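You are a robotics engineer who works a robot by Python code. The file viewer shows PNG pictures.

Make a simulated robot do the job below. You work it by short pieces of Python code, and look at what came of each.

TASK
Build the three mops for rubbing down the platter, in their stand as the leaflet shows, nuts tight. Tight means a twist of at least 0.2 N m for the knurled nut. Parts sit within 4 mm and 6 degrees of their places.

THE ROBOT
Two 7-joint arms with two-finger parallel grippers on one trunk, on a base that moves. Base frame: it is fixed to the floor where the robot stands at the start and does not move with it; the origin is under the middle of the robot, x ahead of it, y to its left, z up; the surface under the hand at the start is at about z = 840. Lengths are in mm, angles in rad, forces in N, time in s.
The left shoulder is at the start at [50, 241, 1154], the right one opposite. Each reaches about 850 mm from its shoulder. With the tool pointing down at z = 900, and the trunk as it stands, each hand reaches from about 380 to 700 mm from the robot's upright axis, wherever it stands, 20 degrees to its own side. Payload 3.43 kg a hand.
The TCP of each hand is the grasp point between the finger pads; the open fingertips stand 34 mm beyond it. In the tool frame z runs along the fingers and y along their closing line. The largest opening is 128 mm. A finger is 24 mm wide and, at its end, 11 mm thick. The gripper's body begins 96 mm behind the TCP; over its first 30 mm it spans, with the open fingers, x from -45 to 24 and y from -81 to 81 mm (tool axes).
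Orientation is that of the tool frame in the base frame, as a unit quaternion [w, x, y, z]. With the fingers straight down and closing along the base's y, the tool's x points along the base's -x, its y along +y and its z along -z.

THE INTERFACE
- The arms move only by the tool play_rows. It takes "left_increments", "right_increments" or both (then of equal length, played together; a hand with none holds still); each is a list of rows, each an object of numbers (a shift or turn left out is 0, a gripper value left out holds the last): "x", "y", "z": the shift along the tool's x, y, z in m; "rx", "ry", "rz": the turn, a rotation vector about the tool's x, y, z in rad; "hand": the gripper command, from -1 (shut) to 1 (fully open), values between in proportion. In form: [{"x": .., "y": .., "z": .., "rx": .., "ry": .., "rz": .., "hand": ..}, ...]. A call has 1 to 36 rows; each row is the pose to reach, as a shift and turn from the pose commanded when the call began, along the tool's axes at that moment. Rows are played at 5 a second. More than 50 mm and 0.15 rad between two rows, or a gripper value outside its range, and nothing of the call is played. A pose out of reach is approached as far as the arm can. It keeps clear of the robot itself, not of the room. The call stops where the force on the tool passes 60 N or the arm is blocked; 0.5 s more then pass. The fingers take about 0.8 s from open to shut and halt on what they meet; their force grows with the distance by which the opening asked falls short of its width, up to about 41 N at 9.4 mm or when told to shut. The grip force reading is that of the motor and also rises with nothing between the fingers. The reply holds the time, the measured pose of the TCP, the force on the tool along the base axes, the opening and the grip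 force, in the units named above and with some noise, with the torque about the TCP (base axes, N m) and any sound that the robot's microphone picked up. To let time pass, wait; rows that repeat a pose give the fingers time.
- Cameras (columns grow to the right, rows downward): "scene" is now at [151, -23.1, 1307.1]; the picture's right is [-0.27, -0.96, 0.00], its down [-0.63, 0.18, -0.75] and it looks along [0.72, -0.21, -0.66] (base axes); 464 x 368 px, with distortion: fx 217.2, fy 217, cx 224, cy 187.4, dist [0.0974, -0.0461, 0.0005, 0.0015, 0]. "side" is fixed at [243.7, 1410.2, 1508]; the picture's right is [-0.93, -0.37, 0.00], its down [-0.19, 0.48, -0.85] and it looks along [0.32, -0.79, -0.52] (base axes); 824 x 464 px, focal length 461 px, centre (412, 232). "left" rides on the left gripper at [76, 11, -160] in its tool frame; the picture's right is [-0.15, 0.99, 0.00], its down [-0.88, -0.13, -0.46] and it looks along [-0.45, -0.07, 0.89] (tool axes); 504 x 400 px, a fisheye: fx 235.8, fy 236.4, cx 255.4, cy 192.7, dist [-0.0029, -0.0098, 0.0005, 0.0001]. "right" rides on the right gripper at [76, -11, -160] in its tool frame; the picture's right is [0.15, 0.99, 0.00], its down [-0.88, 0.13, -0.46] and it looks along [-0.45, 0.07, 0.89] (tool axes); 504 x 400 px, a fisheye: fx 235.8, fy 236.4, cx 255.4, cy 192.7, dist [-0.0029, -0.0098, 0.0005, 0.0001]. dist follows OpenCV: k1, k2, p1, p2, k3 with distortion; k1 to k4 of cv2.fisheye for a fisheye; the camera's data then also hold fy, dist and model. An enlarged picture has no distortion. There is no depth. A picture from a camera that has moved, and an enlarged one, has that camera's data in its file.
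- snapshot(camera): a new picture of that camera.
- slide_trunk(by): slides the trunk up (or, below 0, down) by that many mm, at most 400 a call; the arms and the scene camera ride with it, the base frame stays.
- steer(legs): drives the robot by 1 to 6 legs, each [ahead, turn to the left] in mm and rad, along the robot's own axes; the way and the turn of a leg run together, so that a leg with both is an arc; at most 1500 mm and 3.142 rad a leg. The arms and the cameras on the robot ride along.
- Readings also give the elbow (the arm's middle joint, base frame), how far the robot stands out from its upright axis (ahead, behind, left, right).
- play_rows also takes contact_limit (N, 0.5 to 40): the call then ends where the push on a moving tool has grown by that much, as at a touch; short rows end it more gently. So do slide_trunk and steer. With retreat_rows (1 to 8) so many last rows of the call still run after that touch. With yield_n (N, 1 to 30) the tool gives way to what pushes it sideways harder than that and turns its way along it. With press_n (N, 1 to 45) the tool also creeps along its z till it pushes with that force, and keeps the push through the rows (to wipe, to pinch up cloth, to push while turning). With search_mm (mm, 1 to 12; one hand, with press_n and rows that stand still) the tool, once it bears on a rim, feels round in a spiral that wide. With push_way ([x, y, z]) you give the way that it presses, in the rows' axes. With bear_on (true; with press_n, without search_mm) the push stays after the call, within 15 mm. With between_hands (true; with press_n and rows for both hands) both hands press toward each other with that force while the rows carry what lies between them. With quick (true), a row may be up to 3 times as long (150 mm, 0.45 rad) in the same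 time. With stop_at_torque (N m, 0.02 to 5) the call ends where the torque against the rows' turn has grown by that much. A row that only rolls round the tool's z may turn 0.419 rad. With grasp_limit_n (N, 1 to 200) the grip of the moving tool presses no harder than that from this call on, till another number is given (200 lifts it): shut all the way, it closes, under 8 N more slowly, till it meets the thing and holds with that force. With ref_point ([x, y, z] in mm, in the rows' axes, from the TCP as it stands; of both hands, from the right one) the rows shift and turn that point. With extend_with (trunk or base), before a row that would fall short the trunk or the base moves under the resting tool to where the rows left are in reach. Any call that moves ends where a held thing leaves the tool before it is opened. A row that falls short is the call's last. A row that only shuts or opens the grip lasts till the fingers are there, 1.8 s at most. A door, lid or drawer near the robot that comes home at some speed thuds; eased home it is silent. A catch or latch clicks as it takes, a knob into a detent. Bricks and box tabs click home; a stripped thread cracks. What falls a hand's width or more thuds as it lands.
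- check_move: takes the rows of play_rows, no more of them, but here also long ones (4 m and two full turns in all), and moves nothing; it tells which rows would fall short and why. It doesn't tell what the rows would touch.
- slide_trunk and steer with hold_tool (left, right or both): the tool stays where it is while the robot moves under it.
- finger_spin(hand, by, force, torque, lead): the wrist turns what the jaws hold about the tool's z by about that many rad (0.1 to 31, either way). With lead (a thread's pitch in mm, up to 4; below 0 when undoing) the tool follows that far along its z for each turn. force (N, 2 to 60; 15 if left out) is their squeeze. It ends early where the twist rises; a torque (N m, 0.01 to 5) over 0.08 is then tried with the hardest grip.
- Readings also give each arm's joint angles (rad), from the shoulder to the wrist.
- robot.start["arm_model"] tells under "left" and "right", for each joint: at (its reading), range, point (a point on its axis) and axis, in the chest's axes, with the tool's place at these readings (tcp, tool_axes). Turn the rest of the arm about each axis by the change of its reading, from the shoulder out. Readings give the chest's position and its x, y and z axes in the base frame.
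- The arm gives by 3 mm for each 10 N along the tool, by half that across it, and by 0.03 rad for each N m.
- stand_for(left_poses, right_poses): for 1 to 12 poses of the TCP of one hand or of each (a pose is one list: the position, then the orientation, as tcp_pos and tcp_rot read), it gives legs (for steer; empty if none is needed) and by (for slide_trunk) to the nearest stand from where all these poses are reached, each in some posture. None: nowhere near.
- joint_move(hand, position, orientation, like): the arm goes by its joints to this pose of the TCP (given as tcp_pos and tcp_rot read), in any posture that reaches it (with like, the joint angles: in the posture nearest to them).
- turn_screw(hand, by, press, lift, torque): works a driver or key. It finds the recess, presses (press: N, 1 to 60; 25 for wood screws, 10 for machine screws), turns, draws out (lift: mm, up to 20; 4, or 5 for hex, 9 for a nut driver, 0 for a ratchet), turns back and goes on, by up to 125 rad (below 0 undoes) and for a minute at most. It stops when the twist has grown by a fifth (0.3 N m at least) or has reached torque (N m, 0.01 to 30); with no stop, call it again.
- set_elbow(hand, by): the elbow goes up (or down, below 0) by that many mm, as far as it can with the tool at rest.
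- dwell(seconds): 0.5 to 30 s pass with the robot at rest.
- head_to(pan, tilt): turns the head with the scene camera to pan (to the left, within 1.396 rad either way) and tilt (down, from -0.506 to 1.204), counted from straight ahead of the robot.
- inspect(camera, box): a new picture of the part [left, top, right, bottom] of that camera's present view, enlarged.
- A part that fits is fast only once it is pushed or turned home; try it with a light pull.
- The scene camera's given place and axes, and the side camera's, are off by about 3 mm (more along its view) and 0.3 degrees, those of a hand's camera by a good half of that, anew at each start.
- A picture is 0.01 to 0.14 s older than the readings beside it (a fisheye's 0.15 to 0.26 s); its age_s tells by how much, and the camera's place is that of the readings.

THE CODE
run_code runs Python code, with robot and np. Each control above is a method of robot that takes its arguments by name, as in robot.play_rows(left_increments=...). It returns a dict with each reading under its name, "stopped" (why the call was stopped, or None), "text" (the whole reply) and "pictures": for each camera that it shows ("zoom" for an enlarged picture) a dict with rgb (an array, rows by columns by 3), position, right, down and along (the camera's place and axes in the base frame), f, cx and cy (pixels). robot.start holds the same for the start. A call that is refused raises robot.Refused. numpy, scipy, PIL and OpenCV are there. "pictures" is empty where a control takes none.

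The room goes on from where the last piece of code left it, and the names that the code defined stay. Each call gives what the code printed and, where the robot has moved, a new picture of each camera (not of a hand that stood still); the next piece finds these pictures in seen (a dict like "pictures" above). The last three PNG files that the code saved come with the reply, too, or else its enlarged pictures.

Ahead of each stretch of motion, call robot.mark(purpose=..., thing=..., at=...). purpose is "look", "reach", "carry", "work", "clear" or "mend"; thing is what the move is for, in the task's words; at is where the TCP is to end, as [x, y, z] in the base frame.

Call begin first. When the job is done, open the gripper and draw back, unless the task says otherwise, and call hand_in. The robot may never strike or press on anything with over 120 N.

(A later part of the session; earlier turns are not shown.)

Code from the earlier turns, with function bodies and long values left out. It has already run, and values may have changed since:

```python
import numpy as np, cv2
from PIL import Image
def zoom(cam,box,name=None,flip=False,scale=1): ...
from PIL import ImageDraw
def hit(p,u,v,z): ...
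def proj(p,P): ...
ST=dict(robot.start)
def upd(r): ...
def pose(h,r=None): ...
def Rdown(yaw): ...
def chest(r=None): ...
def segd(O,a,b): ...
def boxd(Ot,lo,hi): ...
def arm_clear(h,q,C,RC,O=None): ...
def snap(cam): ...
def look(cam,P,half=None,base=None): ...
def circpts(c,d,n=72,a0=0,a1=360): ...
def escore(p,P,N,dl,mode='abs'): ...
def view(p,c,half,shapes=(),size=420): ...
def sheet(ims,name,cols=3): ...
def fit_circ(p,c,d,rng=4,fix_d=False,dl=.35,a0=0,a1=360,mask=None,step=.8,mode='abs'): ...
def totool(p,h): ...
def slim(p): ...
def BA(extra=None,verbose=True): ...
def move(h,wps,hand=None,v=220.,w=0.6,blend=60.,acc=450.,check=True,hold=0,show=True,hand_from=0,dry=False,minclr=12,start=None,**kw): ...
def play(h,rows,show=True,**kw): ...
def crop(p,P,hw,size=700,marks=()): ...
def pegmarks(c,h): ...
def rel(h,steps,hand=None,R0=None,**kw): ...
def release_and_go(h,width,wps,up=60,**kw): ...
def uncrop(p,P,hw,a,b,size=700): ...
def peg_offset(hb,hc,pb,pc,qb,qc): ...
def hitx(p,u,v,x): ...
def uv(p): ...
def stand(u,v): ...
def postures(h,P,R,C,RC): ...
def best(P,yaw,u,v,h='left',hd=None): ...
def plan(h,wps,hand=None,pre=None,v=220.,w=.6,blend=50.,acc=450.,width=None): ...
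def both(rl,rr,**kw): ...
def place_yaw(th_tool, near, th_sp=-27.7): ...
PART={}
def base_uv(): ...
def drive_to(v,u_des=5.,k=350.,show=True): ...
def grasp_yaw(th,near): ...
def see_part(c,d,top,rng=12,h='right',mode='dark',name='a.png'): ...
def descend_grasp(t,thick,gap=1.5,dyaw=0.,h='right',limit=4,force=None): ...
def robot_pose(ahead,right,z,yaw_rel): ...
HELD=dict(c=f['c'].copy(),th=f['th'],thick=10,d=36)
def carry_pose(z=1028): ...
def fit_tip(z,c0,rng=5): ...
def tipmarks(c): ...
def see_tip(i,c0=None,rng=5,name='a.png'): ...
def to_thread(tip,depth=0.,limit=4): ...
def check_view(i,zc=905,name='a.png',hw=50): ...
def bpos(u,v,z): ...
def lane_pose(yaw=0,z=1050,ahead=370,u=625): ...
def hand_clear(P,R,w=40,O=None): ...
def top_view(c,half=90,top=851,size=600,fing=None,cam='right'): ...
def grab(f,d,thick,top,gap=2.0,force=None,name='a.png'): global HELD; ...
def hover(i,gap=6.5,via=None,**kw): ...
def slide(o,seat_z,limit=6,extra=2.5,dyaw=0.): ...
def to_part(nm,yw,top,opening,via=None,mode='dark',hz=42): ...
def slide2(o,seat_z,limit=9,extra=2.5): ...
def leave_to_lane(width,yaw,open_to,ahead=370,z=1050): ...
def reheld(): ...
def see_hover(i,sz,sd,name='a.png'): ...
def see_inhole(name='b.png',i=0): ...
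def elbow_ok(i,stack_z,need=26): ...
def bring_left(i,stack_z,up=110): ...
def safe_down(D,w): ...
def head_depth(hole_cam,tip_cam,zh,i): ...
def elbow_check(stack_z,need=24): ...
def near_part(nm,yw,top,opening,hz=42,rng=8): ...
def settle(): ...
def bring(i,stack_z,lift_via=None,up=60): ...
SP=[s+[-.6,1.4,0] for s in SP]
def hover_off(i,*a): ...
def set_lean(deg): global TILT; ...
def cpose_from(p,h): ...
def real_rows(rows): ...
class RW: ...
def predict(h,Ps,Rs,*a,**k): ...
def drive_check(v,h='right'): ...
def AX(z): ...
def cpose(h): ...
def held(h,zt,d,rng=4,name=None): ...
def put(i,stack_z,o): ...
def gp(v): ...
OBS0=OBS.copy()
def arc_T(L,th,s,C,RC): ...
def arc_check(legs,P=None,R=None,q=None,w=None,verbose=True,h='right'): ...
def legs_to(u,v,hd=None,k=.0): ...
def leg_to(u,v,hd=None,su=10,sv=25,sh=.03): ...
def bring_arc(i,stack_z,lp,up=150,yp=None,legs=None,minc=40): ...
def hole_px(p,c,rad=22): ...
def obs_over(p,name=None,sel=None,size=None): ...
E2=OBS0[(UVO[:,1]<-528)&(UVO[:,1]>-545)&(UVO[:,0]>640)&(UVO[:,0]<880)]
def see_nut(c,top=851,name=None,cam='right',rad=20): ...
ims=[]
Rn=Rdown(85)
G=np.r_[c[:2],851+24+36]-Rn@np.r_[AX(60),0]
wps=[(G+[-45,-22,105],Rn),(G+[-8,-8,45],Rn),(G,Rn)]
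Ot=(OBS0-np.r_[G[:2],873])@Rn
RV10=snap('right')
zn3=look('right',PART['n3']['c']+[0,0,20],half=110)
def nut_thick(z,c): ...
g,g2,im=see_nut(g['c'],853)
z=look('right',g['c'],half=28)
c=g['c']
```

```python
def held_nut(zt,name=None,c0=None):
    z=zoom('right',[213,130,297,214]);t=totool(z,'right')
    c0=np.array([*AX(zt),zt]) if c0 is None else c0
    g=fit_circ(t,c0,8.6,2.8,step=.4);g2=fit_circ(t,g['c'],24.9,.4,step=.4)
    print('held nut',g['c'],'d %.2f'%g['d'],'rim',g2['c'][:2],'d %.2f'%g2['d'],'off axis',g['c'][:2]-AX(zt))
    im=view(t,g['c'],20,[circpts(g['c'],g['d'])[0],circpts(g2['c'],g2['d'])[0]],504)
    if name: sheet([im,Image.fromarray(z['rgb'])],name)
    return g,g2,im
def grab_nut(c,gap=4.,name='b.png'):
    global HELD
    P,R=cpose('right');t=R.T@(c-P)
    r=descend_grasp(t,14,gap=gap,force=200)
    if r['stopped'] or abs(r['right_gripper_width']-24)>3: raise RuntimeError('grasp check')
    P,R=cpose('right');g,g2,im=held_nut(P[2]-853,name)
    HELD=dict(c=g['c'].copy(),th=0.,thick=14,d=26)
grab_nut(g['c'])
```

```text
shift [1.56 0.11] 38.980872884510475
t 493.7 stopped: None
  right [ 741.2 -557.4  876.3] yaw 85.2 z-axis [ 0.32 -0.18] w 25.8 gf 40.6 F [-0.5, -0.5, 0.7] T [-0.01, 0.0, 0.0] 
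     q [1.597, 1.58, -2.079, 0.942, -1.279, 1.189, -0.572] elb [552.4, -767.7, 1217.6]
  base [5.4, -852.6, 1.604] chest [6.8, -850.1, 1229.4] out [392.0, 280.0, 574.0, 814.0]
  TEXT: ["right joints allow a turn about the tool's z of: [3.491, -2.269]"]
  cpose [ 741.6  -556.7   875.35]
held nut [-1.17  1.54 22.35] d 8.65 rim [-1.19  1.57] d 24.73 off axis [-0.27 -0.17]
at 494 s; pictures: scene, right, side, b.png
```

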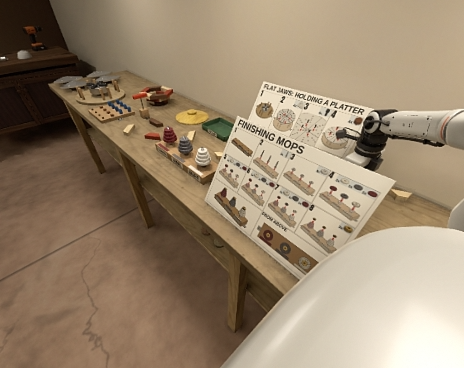

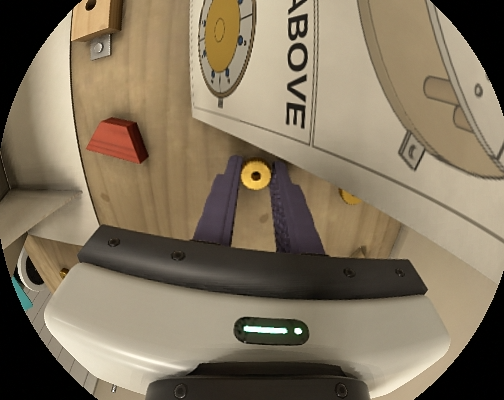

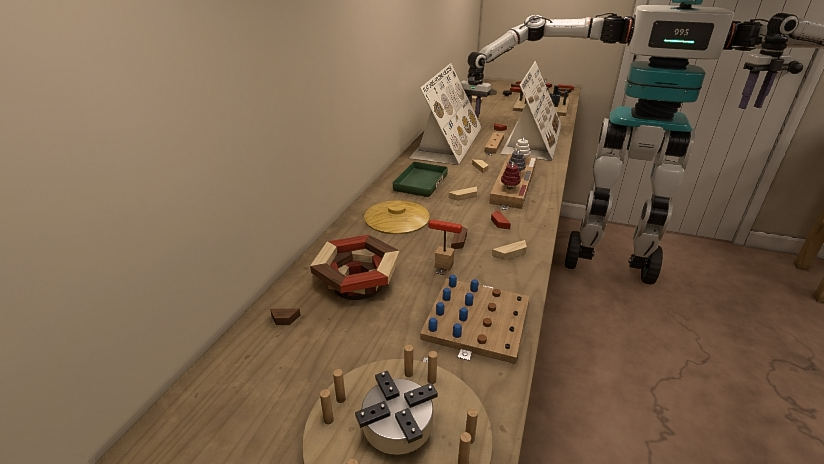

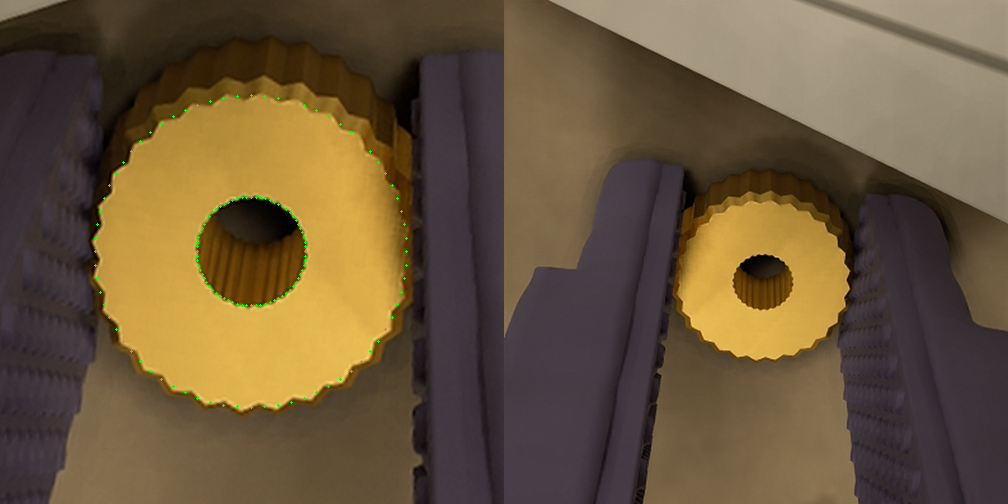

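```python
robot.mark(purpose='carry',thing='first knurled nut onto the COARSE spindle',at=[442,99,998])
P0,R0=cpose('right')
move('right',[(P0+[-3,-3,45],R0),(P0+[-50,-22,145],R0),robot_pose(340,645,1060,92)],blend=[20,40,40],v=180,show=False)
vs=uv(SP[0])[1]-480
legs=leg_to(-5,vs,su=20,sv=10,sh=.02);print(legs)
m,*_=arc_check(legs)
if m<40: raise RuntimeError('arc clearance')
r=upd(robot.steer(legs=legs));print(r['stopped'],base_uv(),r['right_joint angles'])
def hover_nut(i,yw,gap=4.5,via=None,**kw):
    Rn=Rdown(yw);G=SP[i]-Rn@HELD['c']+[0,0,14+gap]
    return move('right',(via or [])+[(G+[0,0,22],Rn),(G,Rn)],blend=[50]*len(via or [])+[18],v=180,acc=350,w=.72,**kw)
hover_nut(0,155,via=[(SP[0]+[70,-8,82],Rdown(135))]);settle()
def nut_off(i,name='c.png',rng=4):
    b=snap('right');P,R=cpose_from(b,'right')
    g,g2,im0=held_nut(HELD['c'][2]);hole=P+R@g['c'];out={};ims=[im0]
    z=zoom('right',[213,112,297,196]);xd=R[:,0];mk=[]
    for d,zz in((59.6,899.5),(51.6,911.5),(43.6,923.5),(35.6,935.5)):
        c0=[hole[0],hole[1],zz] if not out else np.r_[(hole+list(out.values())[0])[:2],zz]
        k=fit_circ(z,c0,d,rng if not out else 1.2,fix_d=True,mask=lambda N:N@xd>.3,step=.6);out[d]=k['c']-hole;mk.append(circpts(k['c'],d,48)[0])
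    ims.append(crop(z,np.r_[hole[:2],925],36,504,mk))
    for j in range(3):
        if j==i: continue
        c0=SP[j]+np.r_[(hole+out[59.6]-SP[i])[:2],0];u,v=proj(b,c0)[0]
        if not(15<u<490 and 8<v<232): continue
        zj=look('right',c0,base=b);c,s=fit_tip(zj,c0,3.2)
        if s>.45: out['nb%d'%j]=c-(SP[j]-SP[i])-hole;ims.append(crop(zj,c,10,504,tipmarks(c)[:2]))
    zh=zoom('right',[213,130,297,214]);ims.append(crop(zh,hole,8,504))
    sheet(ims,name,4);print('gap %.1f'%(hole[2]-14-SP[i][2]),{a:v[:2] for a,v in out.items()});return out
out=nut_off(0)
```

```text
[[451.80321681779225, -0.00011234937650152888]]
arc: hand clr 64 at [ 619. -325.] arm clr 65 end base [ -26. -399.] hd 92.0 hand [621. -63.] yaw 94
None (array([ -25.42, -391.4 ]), np.float64(-0.26426350806189136)) [1.805, 1.602, -1.56, 1.349, -1.63, 1.803, -0.298]
pred: rows 11 hand clr 127 arm clr 65 margin 0.21 [ 1.65  1.21 -1.64  1.46 -1.54  1.58 -0.84] [ 507. -195. 1235.]
t 502.1 stopped: None
  right [ 443.2   95.3 1002.3] yaw 154.9 z-axis [0.14 0.09] w 25.8 gf 40.7 F [0.6, 0.2, -0.9] T [0.01, -0.01, 0.06] 
     q [1.59, 1.218, -1.574, 1.473, -1.567, 1.587, -0.845] elb [507.1, -197.9, 1235.7]
  base [-10.9, -393.9, 1.603] chest [-11.3, -391.4, 1230.7] out [540.0, 280.0, 574.0, 580.0]
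  cpose [ 441.08   96.25 1001.85] yaw 154.93 tilt [ 0.17 -0.08] err [ 1.27 -1.65 -1.51]
held nut [-1.15  1.5  22.35] d 8.66 rim [-1.43  1.43] d 25.20 off axis [-0.25 -0.2 ]
gap 4.8 {59.6: array([-0.75,  4.38]), 51.6: array([-0.34,  4.44]), 43.6: array([-0.2 ,  4.47]), 35.6: array([0.28, 3.73]), 'nb1': array([-1.19,  4.13]), 'nb2': array([-1.63,  3.82])}
at 503 s; pictures: scene, right, left, side
```

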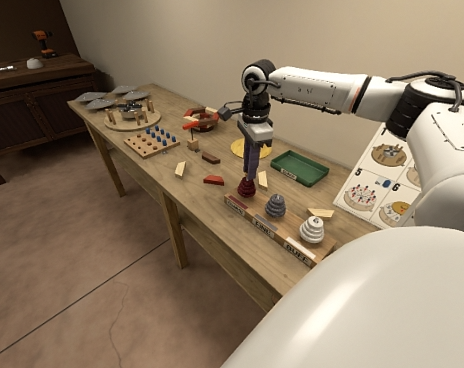

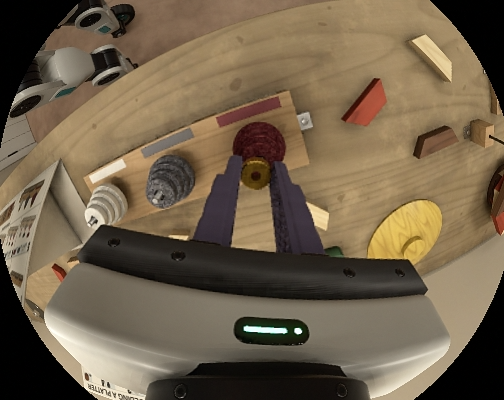

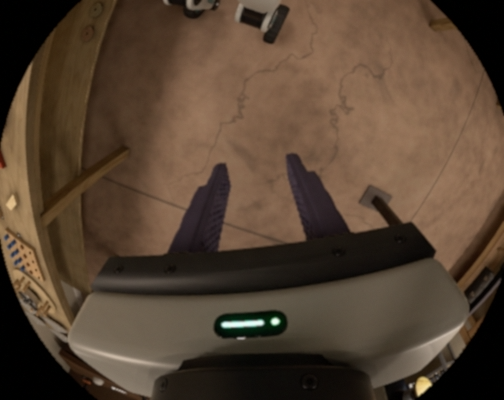

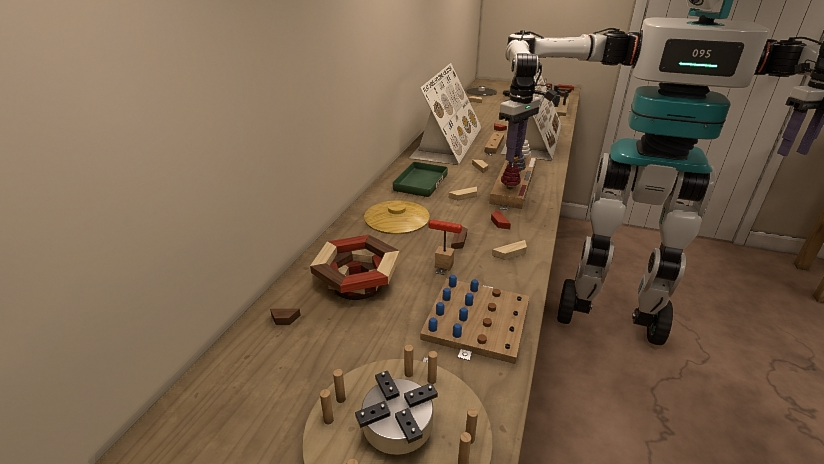

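```python
def ext_view(i,zc=962,hw=28,name='a.png',extra=()):
    c=np.array([444.1+4.58*i,96.6-114.9*i,zc]);a=look('scene',c,half=30);b=look('side',c)
    sheet([crop(a,c,hw,504),crop(b,c,hw,504)]+list(extra),name,4);return a,b
a,b=ext_view(0,extra=[Image.open('c.png').crop((504,0,1008,504)),Image.open('c.png').crop((1008,0,1512,504))])
```

```text
at 503 s; pictures: none, as the robot has not moved
```

```python
import os,time
print(os.getcwd(),os.path.getmtime('a.png'),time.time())
Image.open('a.png').copy().save('nut_a.png');Image.open('c.png').copy().save('nut_c.png')
```

```text
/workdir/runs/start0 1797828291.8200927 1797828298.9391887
at 503 s; pictures: none, as the robot has not moved
```

View /workdir/runs/start0/nut_a.png

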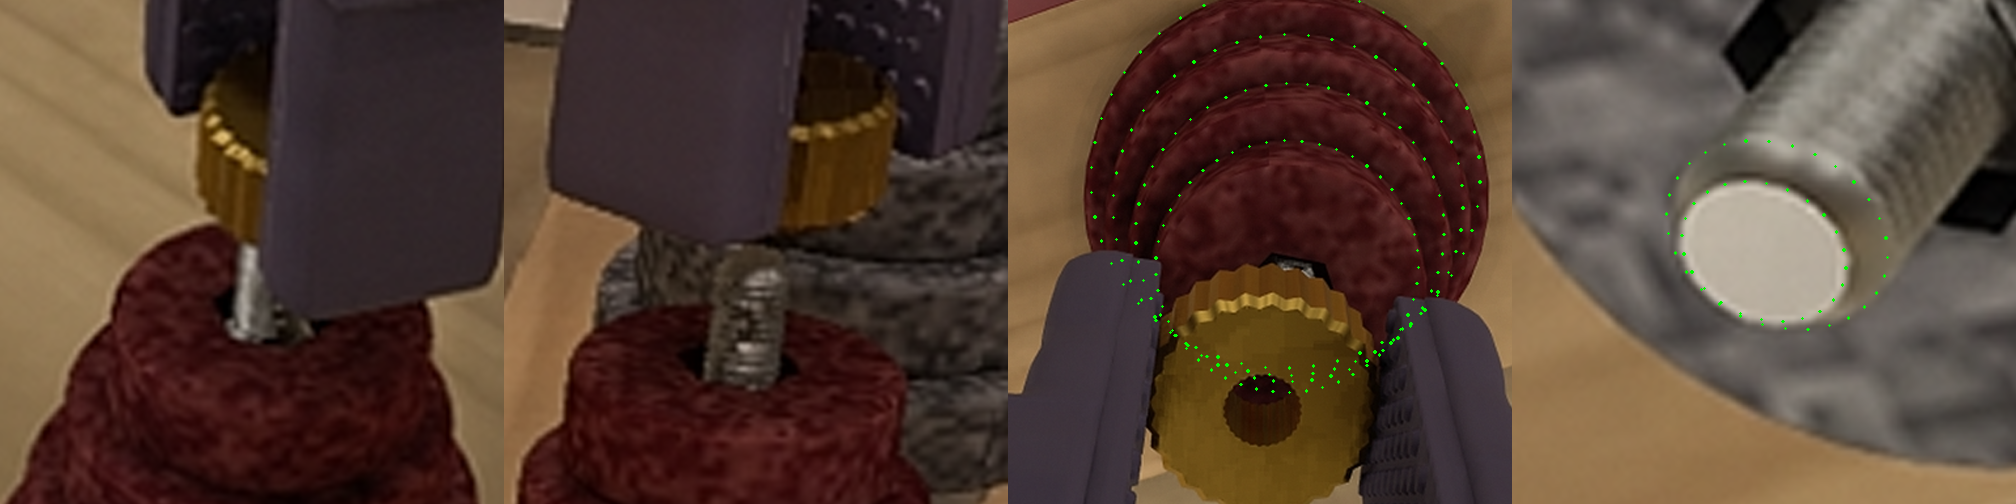

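```python
def strip(p,c,z0,z1,half=26,s=12):
    """upright picture in the vertical plane through c that faces the camera"""
    d=np.array(c[:2])-np.array(p['position'][:2]);d/=np.linalg.norm(d);n=np.array([d[1],-d[0],0])
    xs=np.arange(-half*s,half*s)/s;zs=z1-np.arange(int((z1-z0)*s))/s
    Q=np.r_[c[:2],0]+xs[None,:,None]*n+zs[:,None,None]*np.array([0,0,1.])
    uvp=proj(p,Q.reshape(-1,3)).reshape(len(zs),len(xs),2).astype(np.float32)
    return cv2.remap(p['rgb'],uvp[...,0],uvp[...,1],cv2.INTER_CUBIC),n
def strips(i,z0=930,z1=990,name='a.png',extra=()):
    c=np.array([444.1+4.58*i,96.6-114.9*i,(z0+z1)/2]);ims=[];ns=[]
    for cam in('scene','side'):
        p=look(cam,c,half=32) if cam=='scene' else look(cam,c);A,n=strip(p,c,z0,z1,25,12);im=Image.fromarray(A);d=ImageDraw.Draw(im)
        for x in range(0,600,60): d.line([x,0,x,8],fill=(0,255,0))
        ims.append(im);ns.append(n)
    sheet(ims+list(extra),name,3);print('n',ns);return ims,ns
ims,ns=strips(0)
```

```text
n [array([ 0.66, -0.75,  0.  ]), array([-0.99, -0.15,  0.  ])]
at 503 s; pictures: a.png
```

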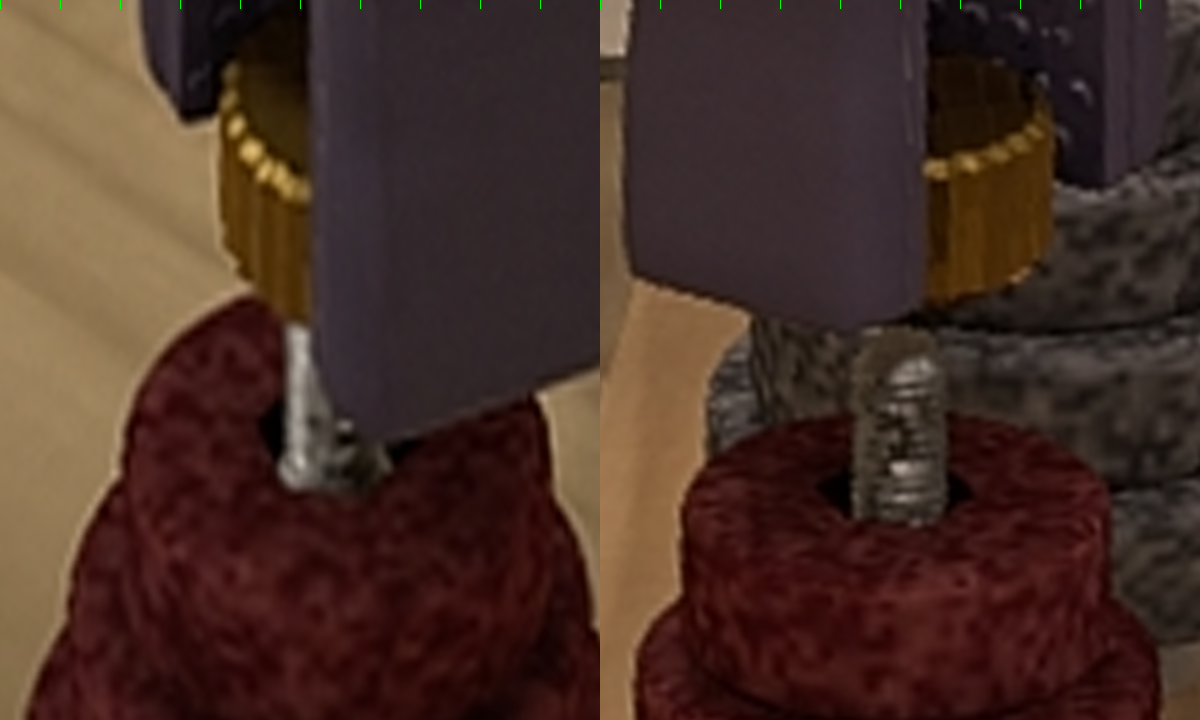

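```python
o=[-.7,4.05]
r=rel('right',[(o[0],o[1],-k) for k in(.8,1.6,3,5,7,9)],contact_limit=3)
settle()
out=nut_off(0,'c.png');print(ST['right_ft_force'],cpose('right')[0])
ims,ns=strips(0,extra=[Image.open('c.png').crop((0,0,504,504)).resize((400,400))]);Image.open('a.png').crop((0,0,1600,720)).save('a.png')
```

```text
t 504.8 stopped: None
  right [440.7 100.2 994. ] yaw 154.9 z-axis [0.14 0.09] w 25.8 gf 40.8 F [-0.2, 0.2, 0.3] T [0.04, -0.01, -0.02] 
     q [1.571, 1.203, -1.578, 1.456, -1.573, 1.566, -0.848] elb [505.0, -191.4, 1230.7]
  base [-10.9, -393.9, 1.603] chest [-11.2, -391.4, 1230.7] out [545.0, 280.0, 574.0, 579.0]
  TEXT: ["right joints allow a turn about the tool's z of: [3.84, -2.094]"]
  cpose [439.42 100.74 992.86] yaw 154.94 meanF None
held nut [-1.14  1.52 22.35] d 8.68 rim [-1.44  1.37] d 25.23 off axis [-0.24 -0.18]
gap -6.0 {59.6: array([ 0.23, -0.06]), 51.6: array([ 0.56, -0.03]), 43.6: array([0.79, 0.01]), 35.6: array([ 1.24, -0.75]), 'nb1': array([-0.52,  0.24]), 'nb2': array([-1.04,  0.8 ])}
[0.5, 0.2, -0.8] [439.32 100.65 992.86]
n [array([ 0.66, -0.75,  0.  ]), array([-0.99, -0.15,  0.  ])]
at 505 s; pictures: scene, right, side, a.png
```

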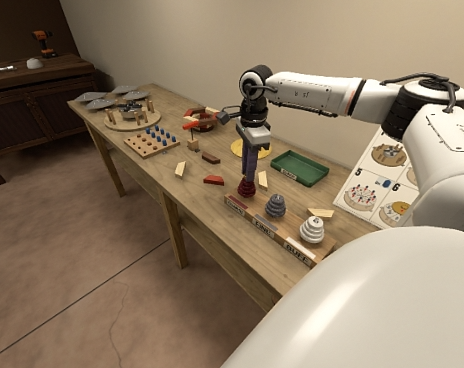

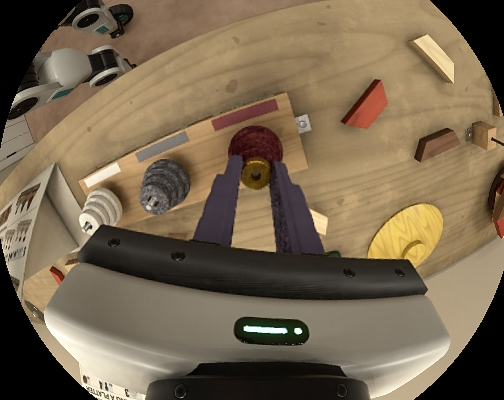

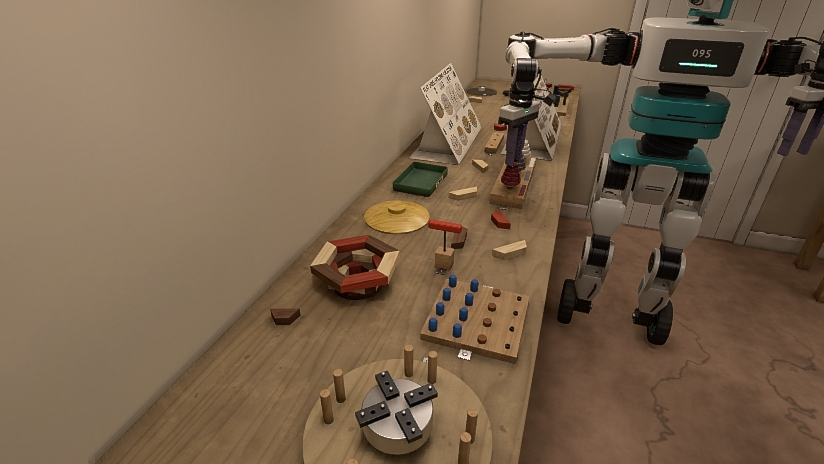

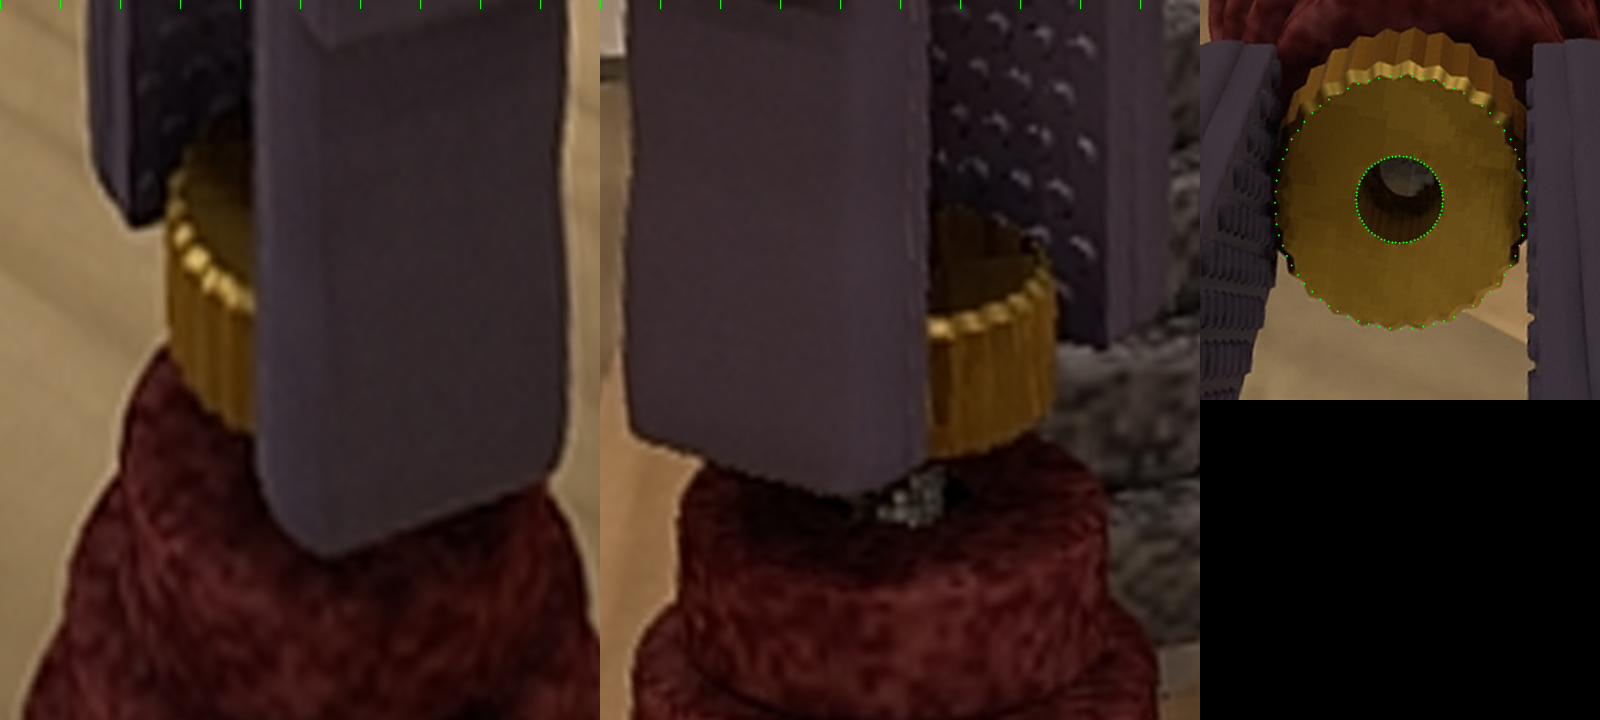

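```python
robot.mark(purpose='work',thing='screw down the first knurled nut',at=[439,101,984])
z0=pose('right')[0][2]
r=play('right',[dict(z=k/1000) for k in(1.5,3,4.5,6,7.5)],contact_limit=3);print('sank',z0-pose('right')[0][2],cpose('right')[0][2]-36.35)
```

```text
t 507.0 stopped: stopped in row 5 (right hand): the force on the tool changed by as much as was asked; the commanded pose now lies on the row's line, as far along as the tool got
  right [439.4 100.4 990.5] yaw 154.9 z-axis [0.14 0.09] w 25.8 gf 40.7 F [-0.3, 0.4, -2.2] T [-0.01, 0.02, 0.0] 
     q [1.564, 1.204, -1.578, 1.459, -1.574, 1.559, -0.845] elb [510.1, -191.8, 1230.5]
  base [-10.9, -393.9, 1.603] chest [-11.2, -391.3, 1230.6] out [544.0, 280.0, 574.0, 579.0]
  TEXT: ["right joints allow a turn about the tool's z of: [3.84, -2.094]", "stopped in row 5 (right hand): the force on the tool changed by as much as was asked; the commanded pose now lies on the row's line, as far along as the tool got"]
sank 3.6000000000000227 953.5816896169096
at 507 s; pictures: scene, right, side
```

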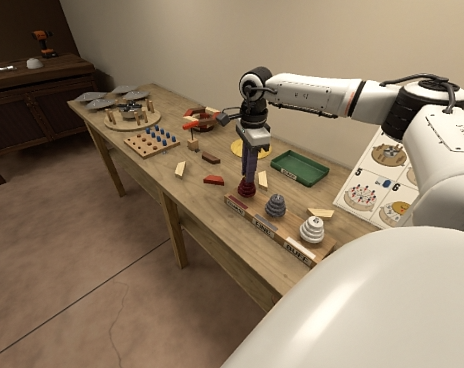

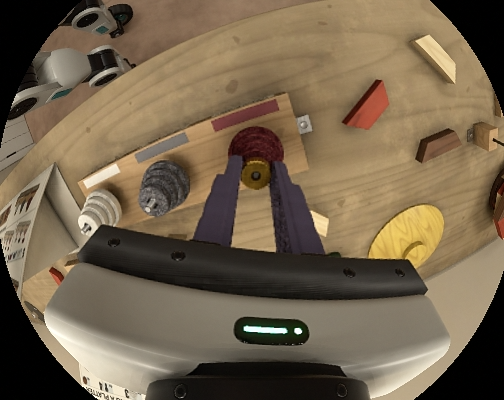

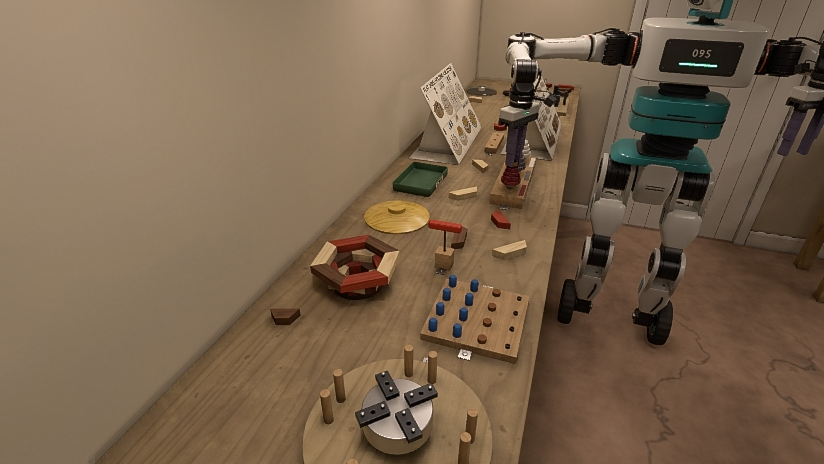

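```python
r=upd(robot.finger_spin(hand='right',by=31,force=15,torque=0.32,lead=1.25));print(r['text'])
print(cpose('right')[0])
ims,ns=strips(0,z0=925,z1=985,extra=[Image.fromarray(zoom('right',[213,130,297,214])['rgb']).resize((400,400))]);Image.open('a.png').crop((0,0,1600,720)).save('a.png')
```

```text
time_s: 565.4
left_tcp_pos: [-273.3, -61.3, 1081.8]
left_tcp_rot: [-0.003, 0.879, -0.477, 0.0]
left_ft_force: [0.2, -0.2, -1.0]
left_mean force: [-0.2, 0.24, 0.15]
left_wrist_torque: [0.02, -0.02, 0.0]
left_gripper_width: 51.5
left_grip_force: 0.2
left_joint angles: [1.73, 1.126, -1.428, 2.246, -1.339, 1.745, -1.457]
left_elbow: [-529.0, -210.0, 1260.5]
right_tcp_pos: [441.6, 98.9, 995.8]
right_tcp_rot: [-0.004, 0.924, -0.382, -0.002]
right_ft_force: [0.0, 0.1, -0.3]
right_mean force: [0.18, 0.11, -0.01]
right_wrist_torque: [0.0, -0.02, 0.01]
right_gripper_width: 40.4
right_grip_force: 0.1
right_joint angles: [1.025, 1.127, -0.808, 1.466, -1.829, 1.792, 2.611]
right_elbow: [499.1, -189.9, 1169.8]
trunk travel left (down, up): [-403.0, -2.0]
robot x, y, heading: [-10.9, -393.9, 1.603]
stands out: [535.0, 280.0, 574.0, 580.0]
chest position: [-10.6, -391.0, 1232.9]
chest axes: [[-0.035, 0.9994, 0.0], [-0.9994, -0.035, 0.0], [0.0, 0.0, 1.0]]
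head pan, tilt: [-0.749, 0.719]
fingers rolled: 16.057
strokes: 6
[442.68 100.37 995.33]
n [array([ 0.66, -0.75,  0.  ]), array([-0.99, -0.15,  0.  ])]
at 565 s; pictures: scene, right, left, side, a.png
```

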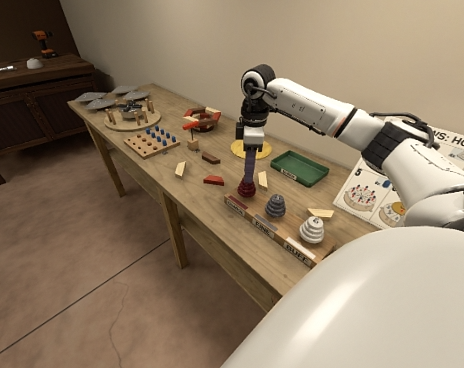

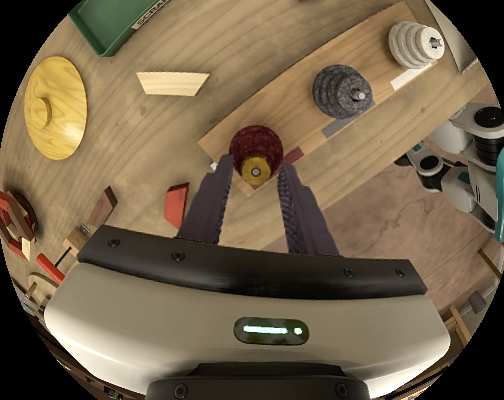

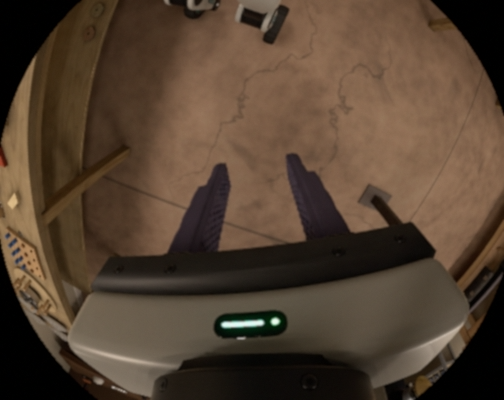

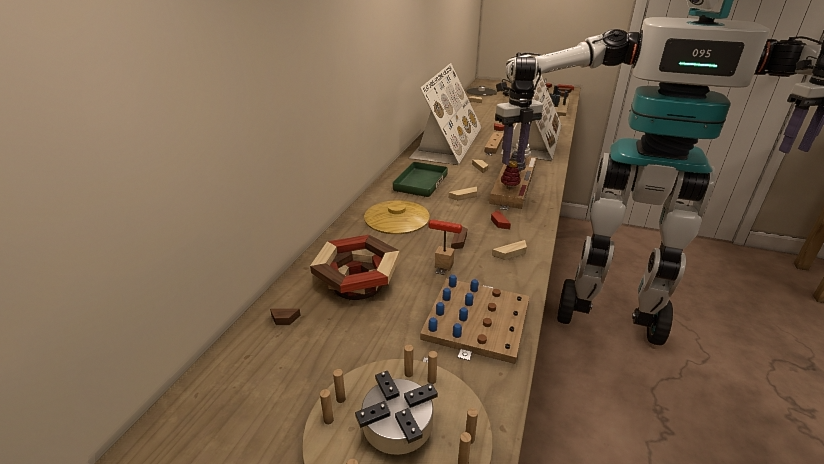

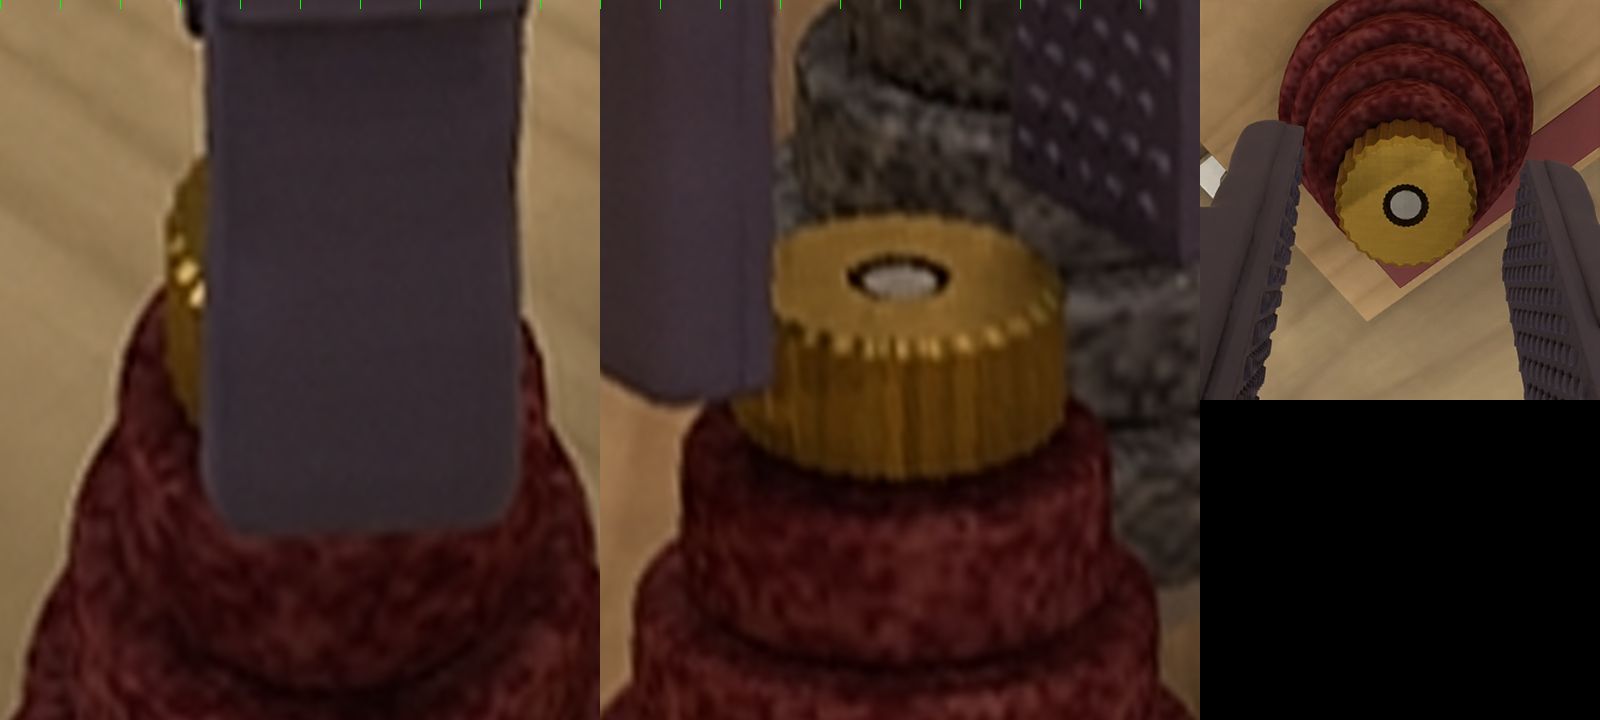

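```python
def nut_on(i,ztop=963.,name=None,rng=3):
    z=zoom('right',[213,130,297,214]);P,R=cpose_from(z,'right');zt=P[2]-ztop;t=totool(z,'right')
    g=fit_circ(t,np.array([*AX(zt),zt]),8.6,rng,step=.4);g2=fit_circ(t,g['c'],24.9,.4,step=.4)
    off=g['c'][:2]-AX(zt);print('nut off axis (tool)',off,'zt %.1f hole d %.2f rim d %.2f'%(zt,g['d'],g2['d']))
    im=view(t,g['c'],20,[circpts(g['c'],g['d'])[0],circpts(g2['c'],g2['d'])[0]],450)
    if name: im.save(name)
    return off,zt,im
off,zt,im=nut_on(0,name='b.png')
def roll_rows(a,step=.41,base=None):
    n=int(np.ceil(abs(a)/step));b=base or {}
    return [dict(b,rz=float(a*k/n)) for k in range(1,n+1)]
sh=dict(x=float(off[0])/1000,y=float(off[1])/1000,z=float(zt-25.5)/1000);print(sh)
q7=ST['right_joint angles'][6]
rows=[sh]+roll_rows(-2.3-q7,base=sh)
try: print(robot.check_move(right_increments=rows)['text'])
except Exception as e: print(e)
print(arm_clear('right',np.array(ST['right_joint angles']),*chest()))
```

```text
nut off axis (tool) [-0.7  -0.04] zt 32.3 hole d 8.70 rim d 25.55
{'x': -0.0006983791427246743, 'y': -4.116876891979193e-05, 'z': 0.00683315119764984}
every row is in reach
(np.float64(40.40541458234263), array([ 497.64, -190.97, 1168.84]))
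at 565 s; pictures: scene, side, b.png
```

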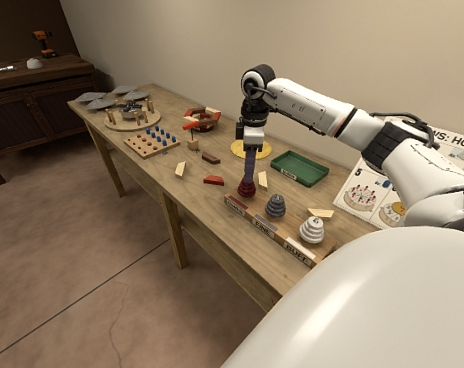

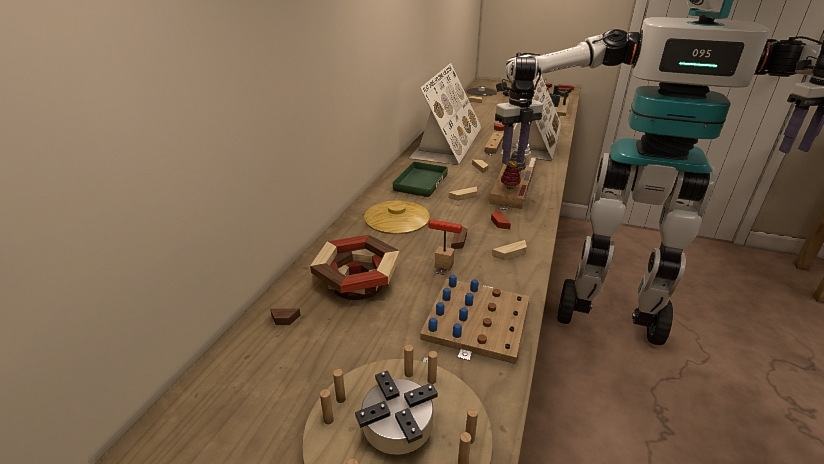

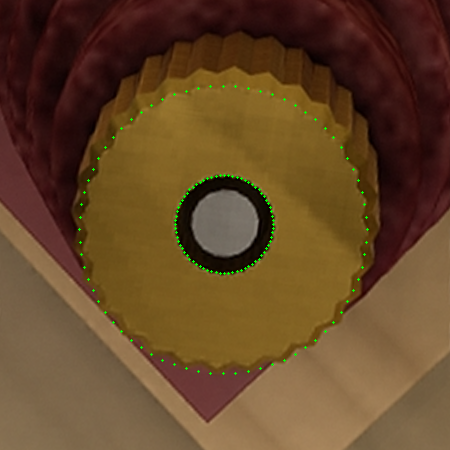

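```python
r=upd(robot.set_elbow(hand='right',by=75));print(r['right_elbow'],r['right_joint angles'])
off,zt,im=nut_on(0)
sh=dict(x=float(off[0]+.35)/1000,y=float(off[1])/1000,z=float(zt-25.)/1000)
q7=ST['right_joint angles'][6]
r=play('right',[sh]+roll_rows(-2.2-q7,base=sh));settle()
off,zt,im=nut_on(0)
ims,ns=strips(0,z0=925,z1=985,extra=[im.resize((400,400))]);Image.open('a.png').crop((0,0,1600,720)).save('a.png')
```

```text
[510.5, -196.6, 1242.9] [1.709, 1.211, -1.742, 1.468, -1.518, 1.525, 2.642]
nut off axis (tool) [-0.62  0.2 ] zt 32.4 hole d 8.73 rim d 25.61
t 570.2 stopped: None
  right [441.4  99.3 988.6] yaw -127.3 z-axis [-0.2   0.67] w 40.4 gf 0.0 F [0.2, -0.1, 0.9] T [0.01, 0.0, -0.01] 
     q [1.632, 1.213, -1.67, 1.468, -1.545, 1.524, -2.201] elb [509.3, -194.8, 1235.3]
  base [-10.9, -393.9, 1.603] chest [-11.2, -391.7, 1229.6] out [533.0, 280.0, 574.0, 581.0]
  TEXT: ["right joints allow a turn about the tool's z of: [5.061, -0.698]"]
nut off axis (tool) [-0.39 -0.14] zt 24.9 hole d 8.70 rim d 25.26
n [array([ 0.66, -0.75,  0.  ]), array([-0.99, -0.15,  0.  ])]
at 571 s; pictures: scene, right, side, a.png
```

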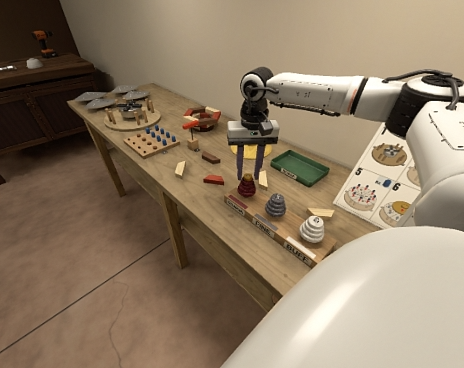

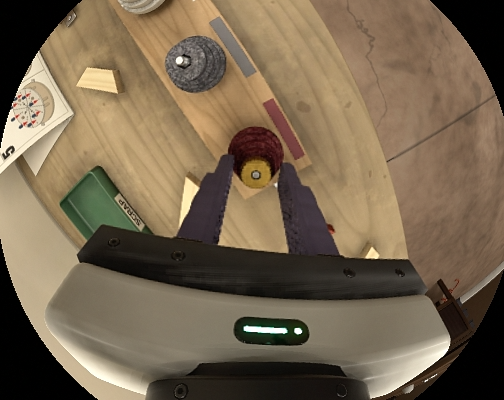

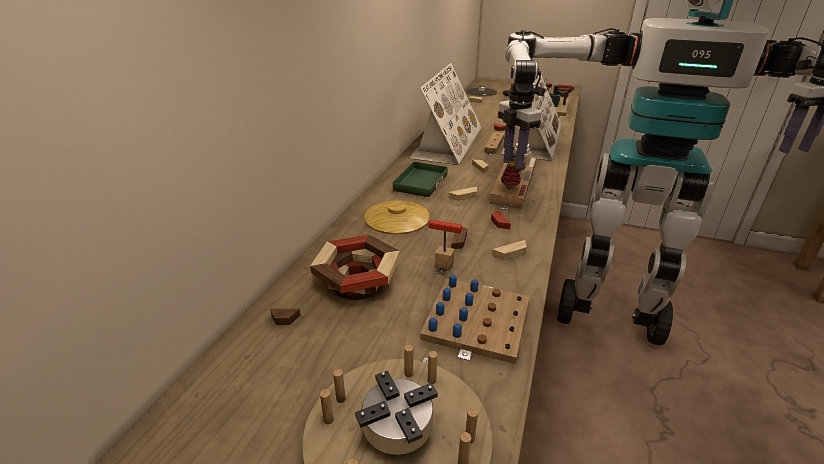

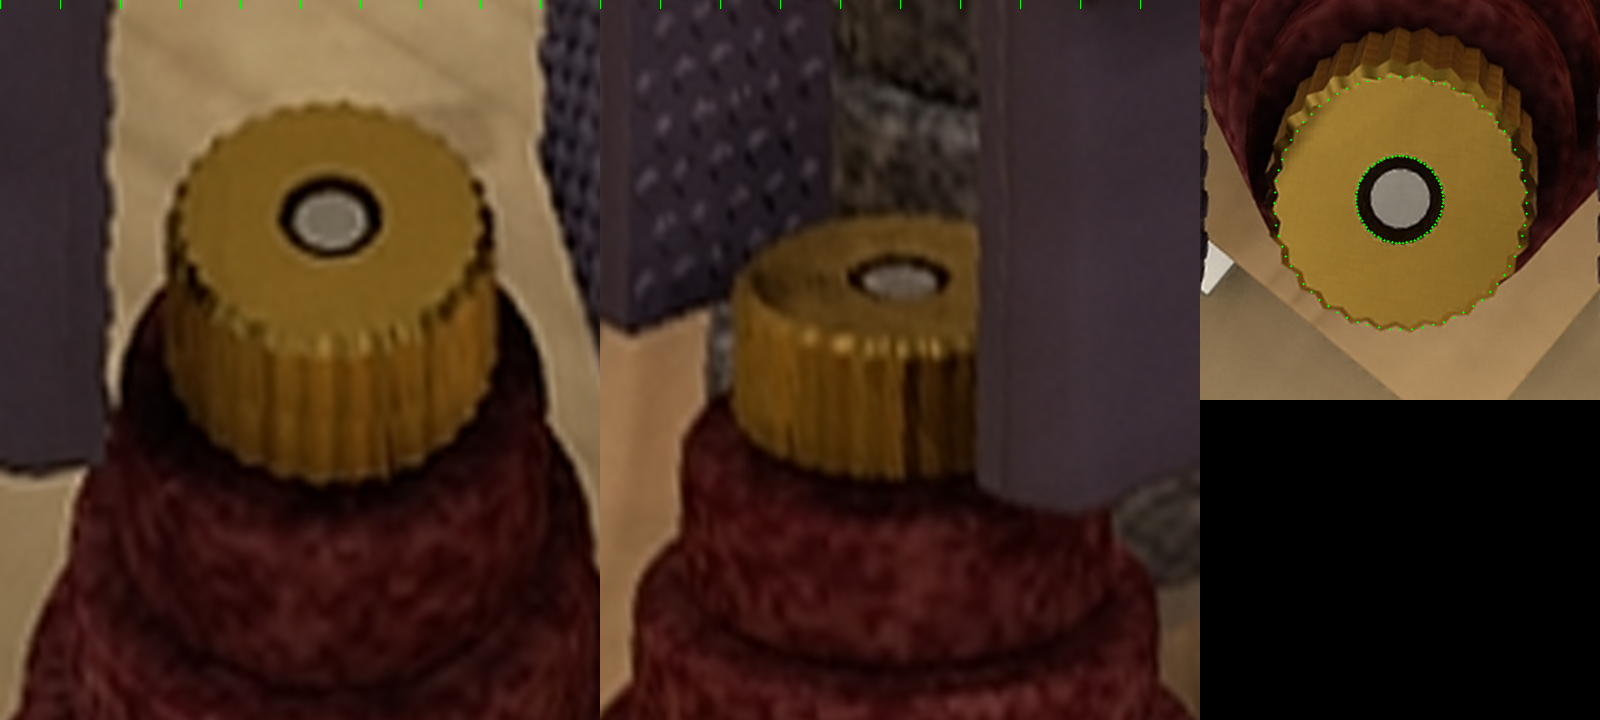

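```python
def run_down(a=None,tq=.1,step=.3,force=16,shut=True):
    q7=ST['right_joint angles'][6];a=2.7-q7 if a is None else a
    if shut: r=play('right',[dict(hand=-1)],show=False,grasp_limit_n=force);print('shut',r['right_gripper_width'],r['right_grip_force'],r['right_ft_force'])
    r=play('right',roll_rows(a,step),show=False,stop_at_torque=tq)
    print('t',r['time_s'],'turned %.2f'%(r['right_joint angles'][6]-q7),'stopped',r['stopped'],'F',r['right_ft_force'],'T',r['right_wrist_torque'],'w',r['right_gripper_width'],'z',r['right_tcp_pos'][2],'elb',r['right_elbow'])
    return r
r=run_down()
off,zt,im=nut_on(0)
ims,ns=strips(0,z0=925,z1=985,extra=[im.resize((400,400))]);Image.open('a.png').crop((0,0,1600,720)).save('a.png')
```

```text
shut 26.2 15.4 [0.6, 0.3, -0.8]
t 576.1 turned 4.89 stopped None F [-0.9, -0.1, 0.6] T [0.02, 0.04, 0.01] w 26.1 z 987.0 elb [506.6, -196.3, 1238.8]
nut off axis (tool) [ 0.39 -0.18] zt 23.3 hole d 8.66 rim d 26.17
n [array([ 0.66, -0.75,  0.  ]), array([-0.99, -0.15,  0.  ])]
at 576 s; pictures: scene, right, side, a.png
```

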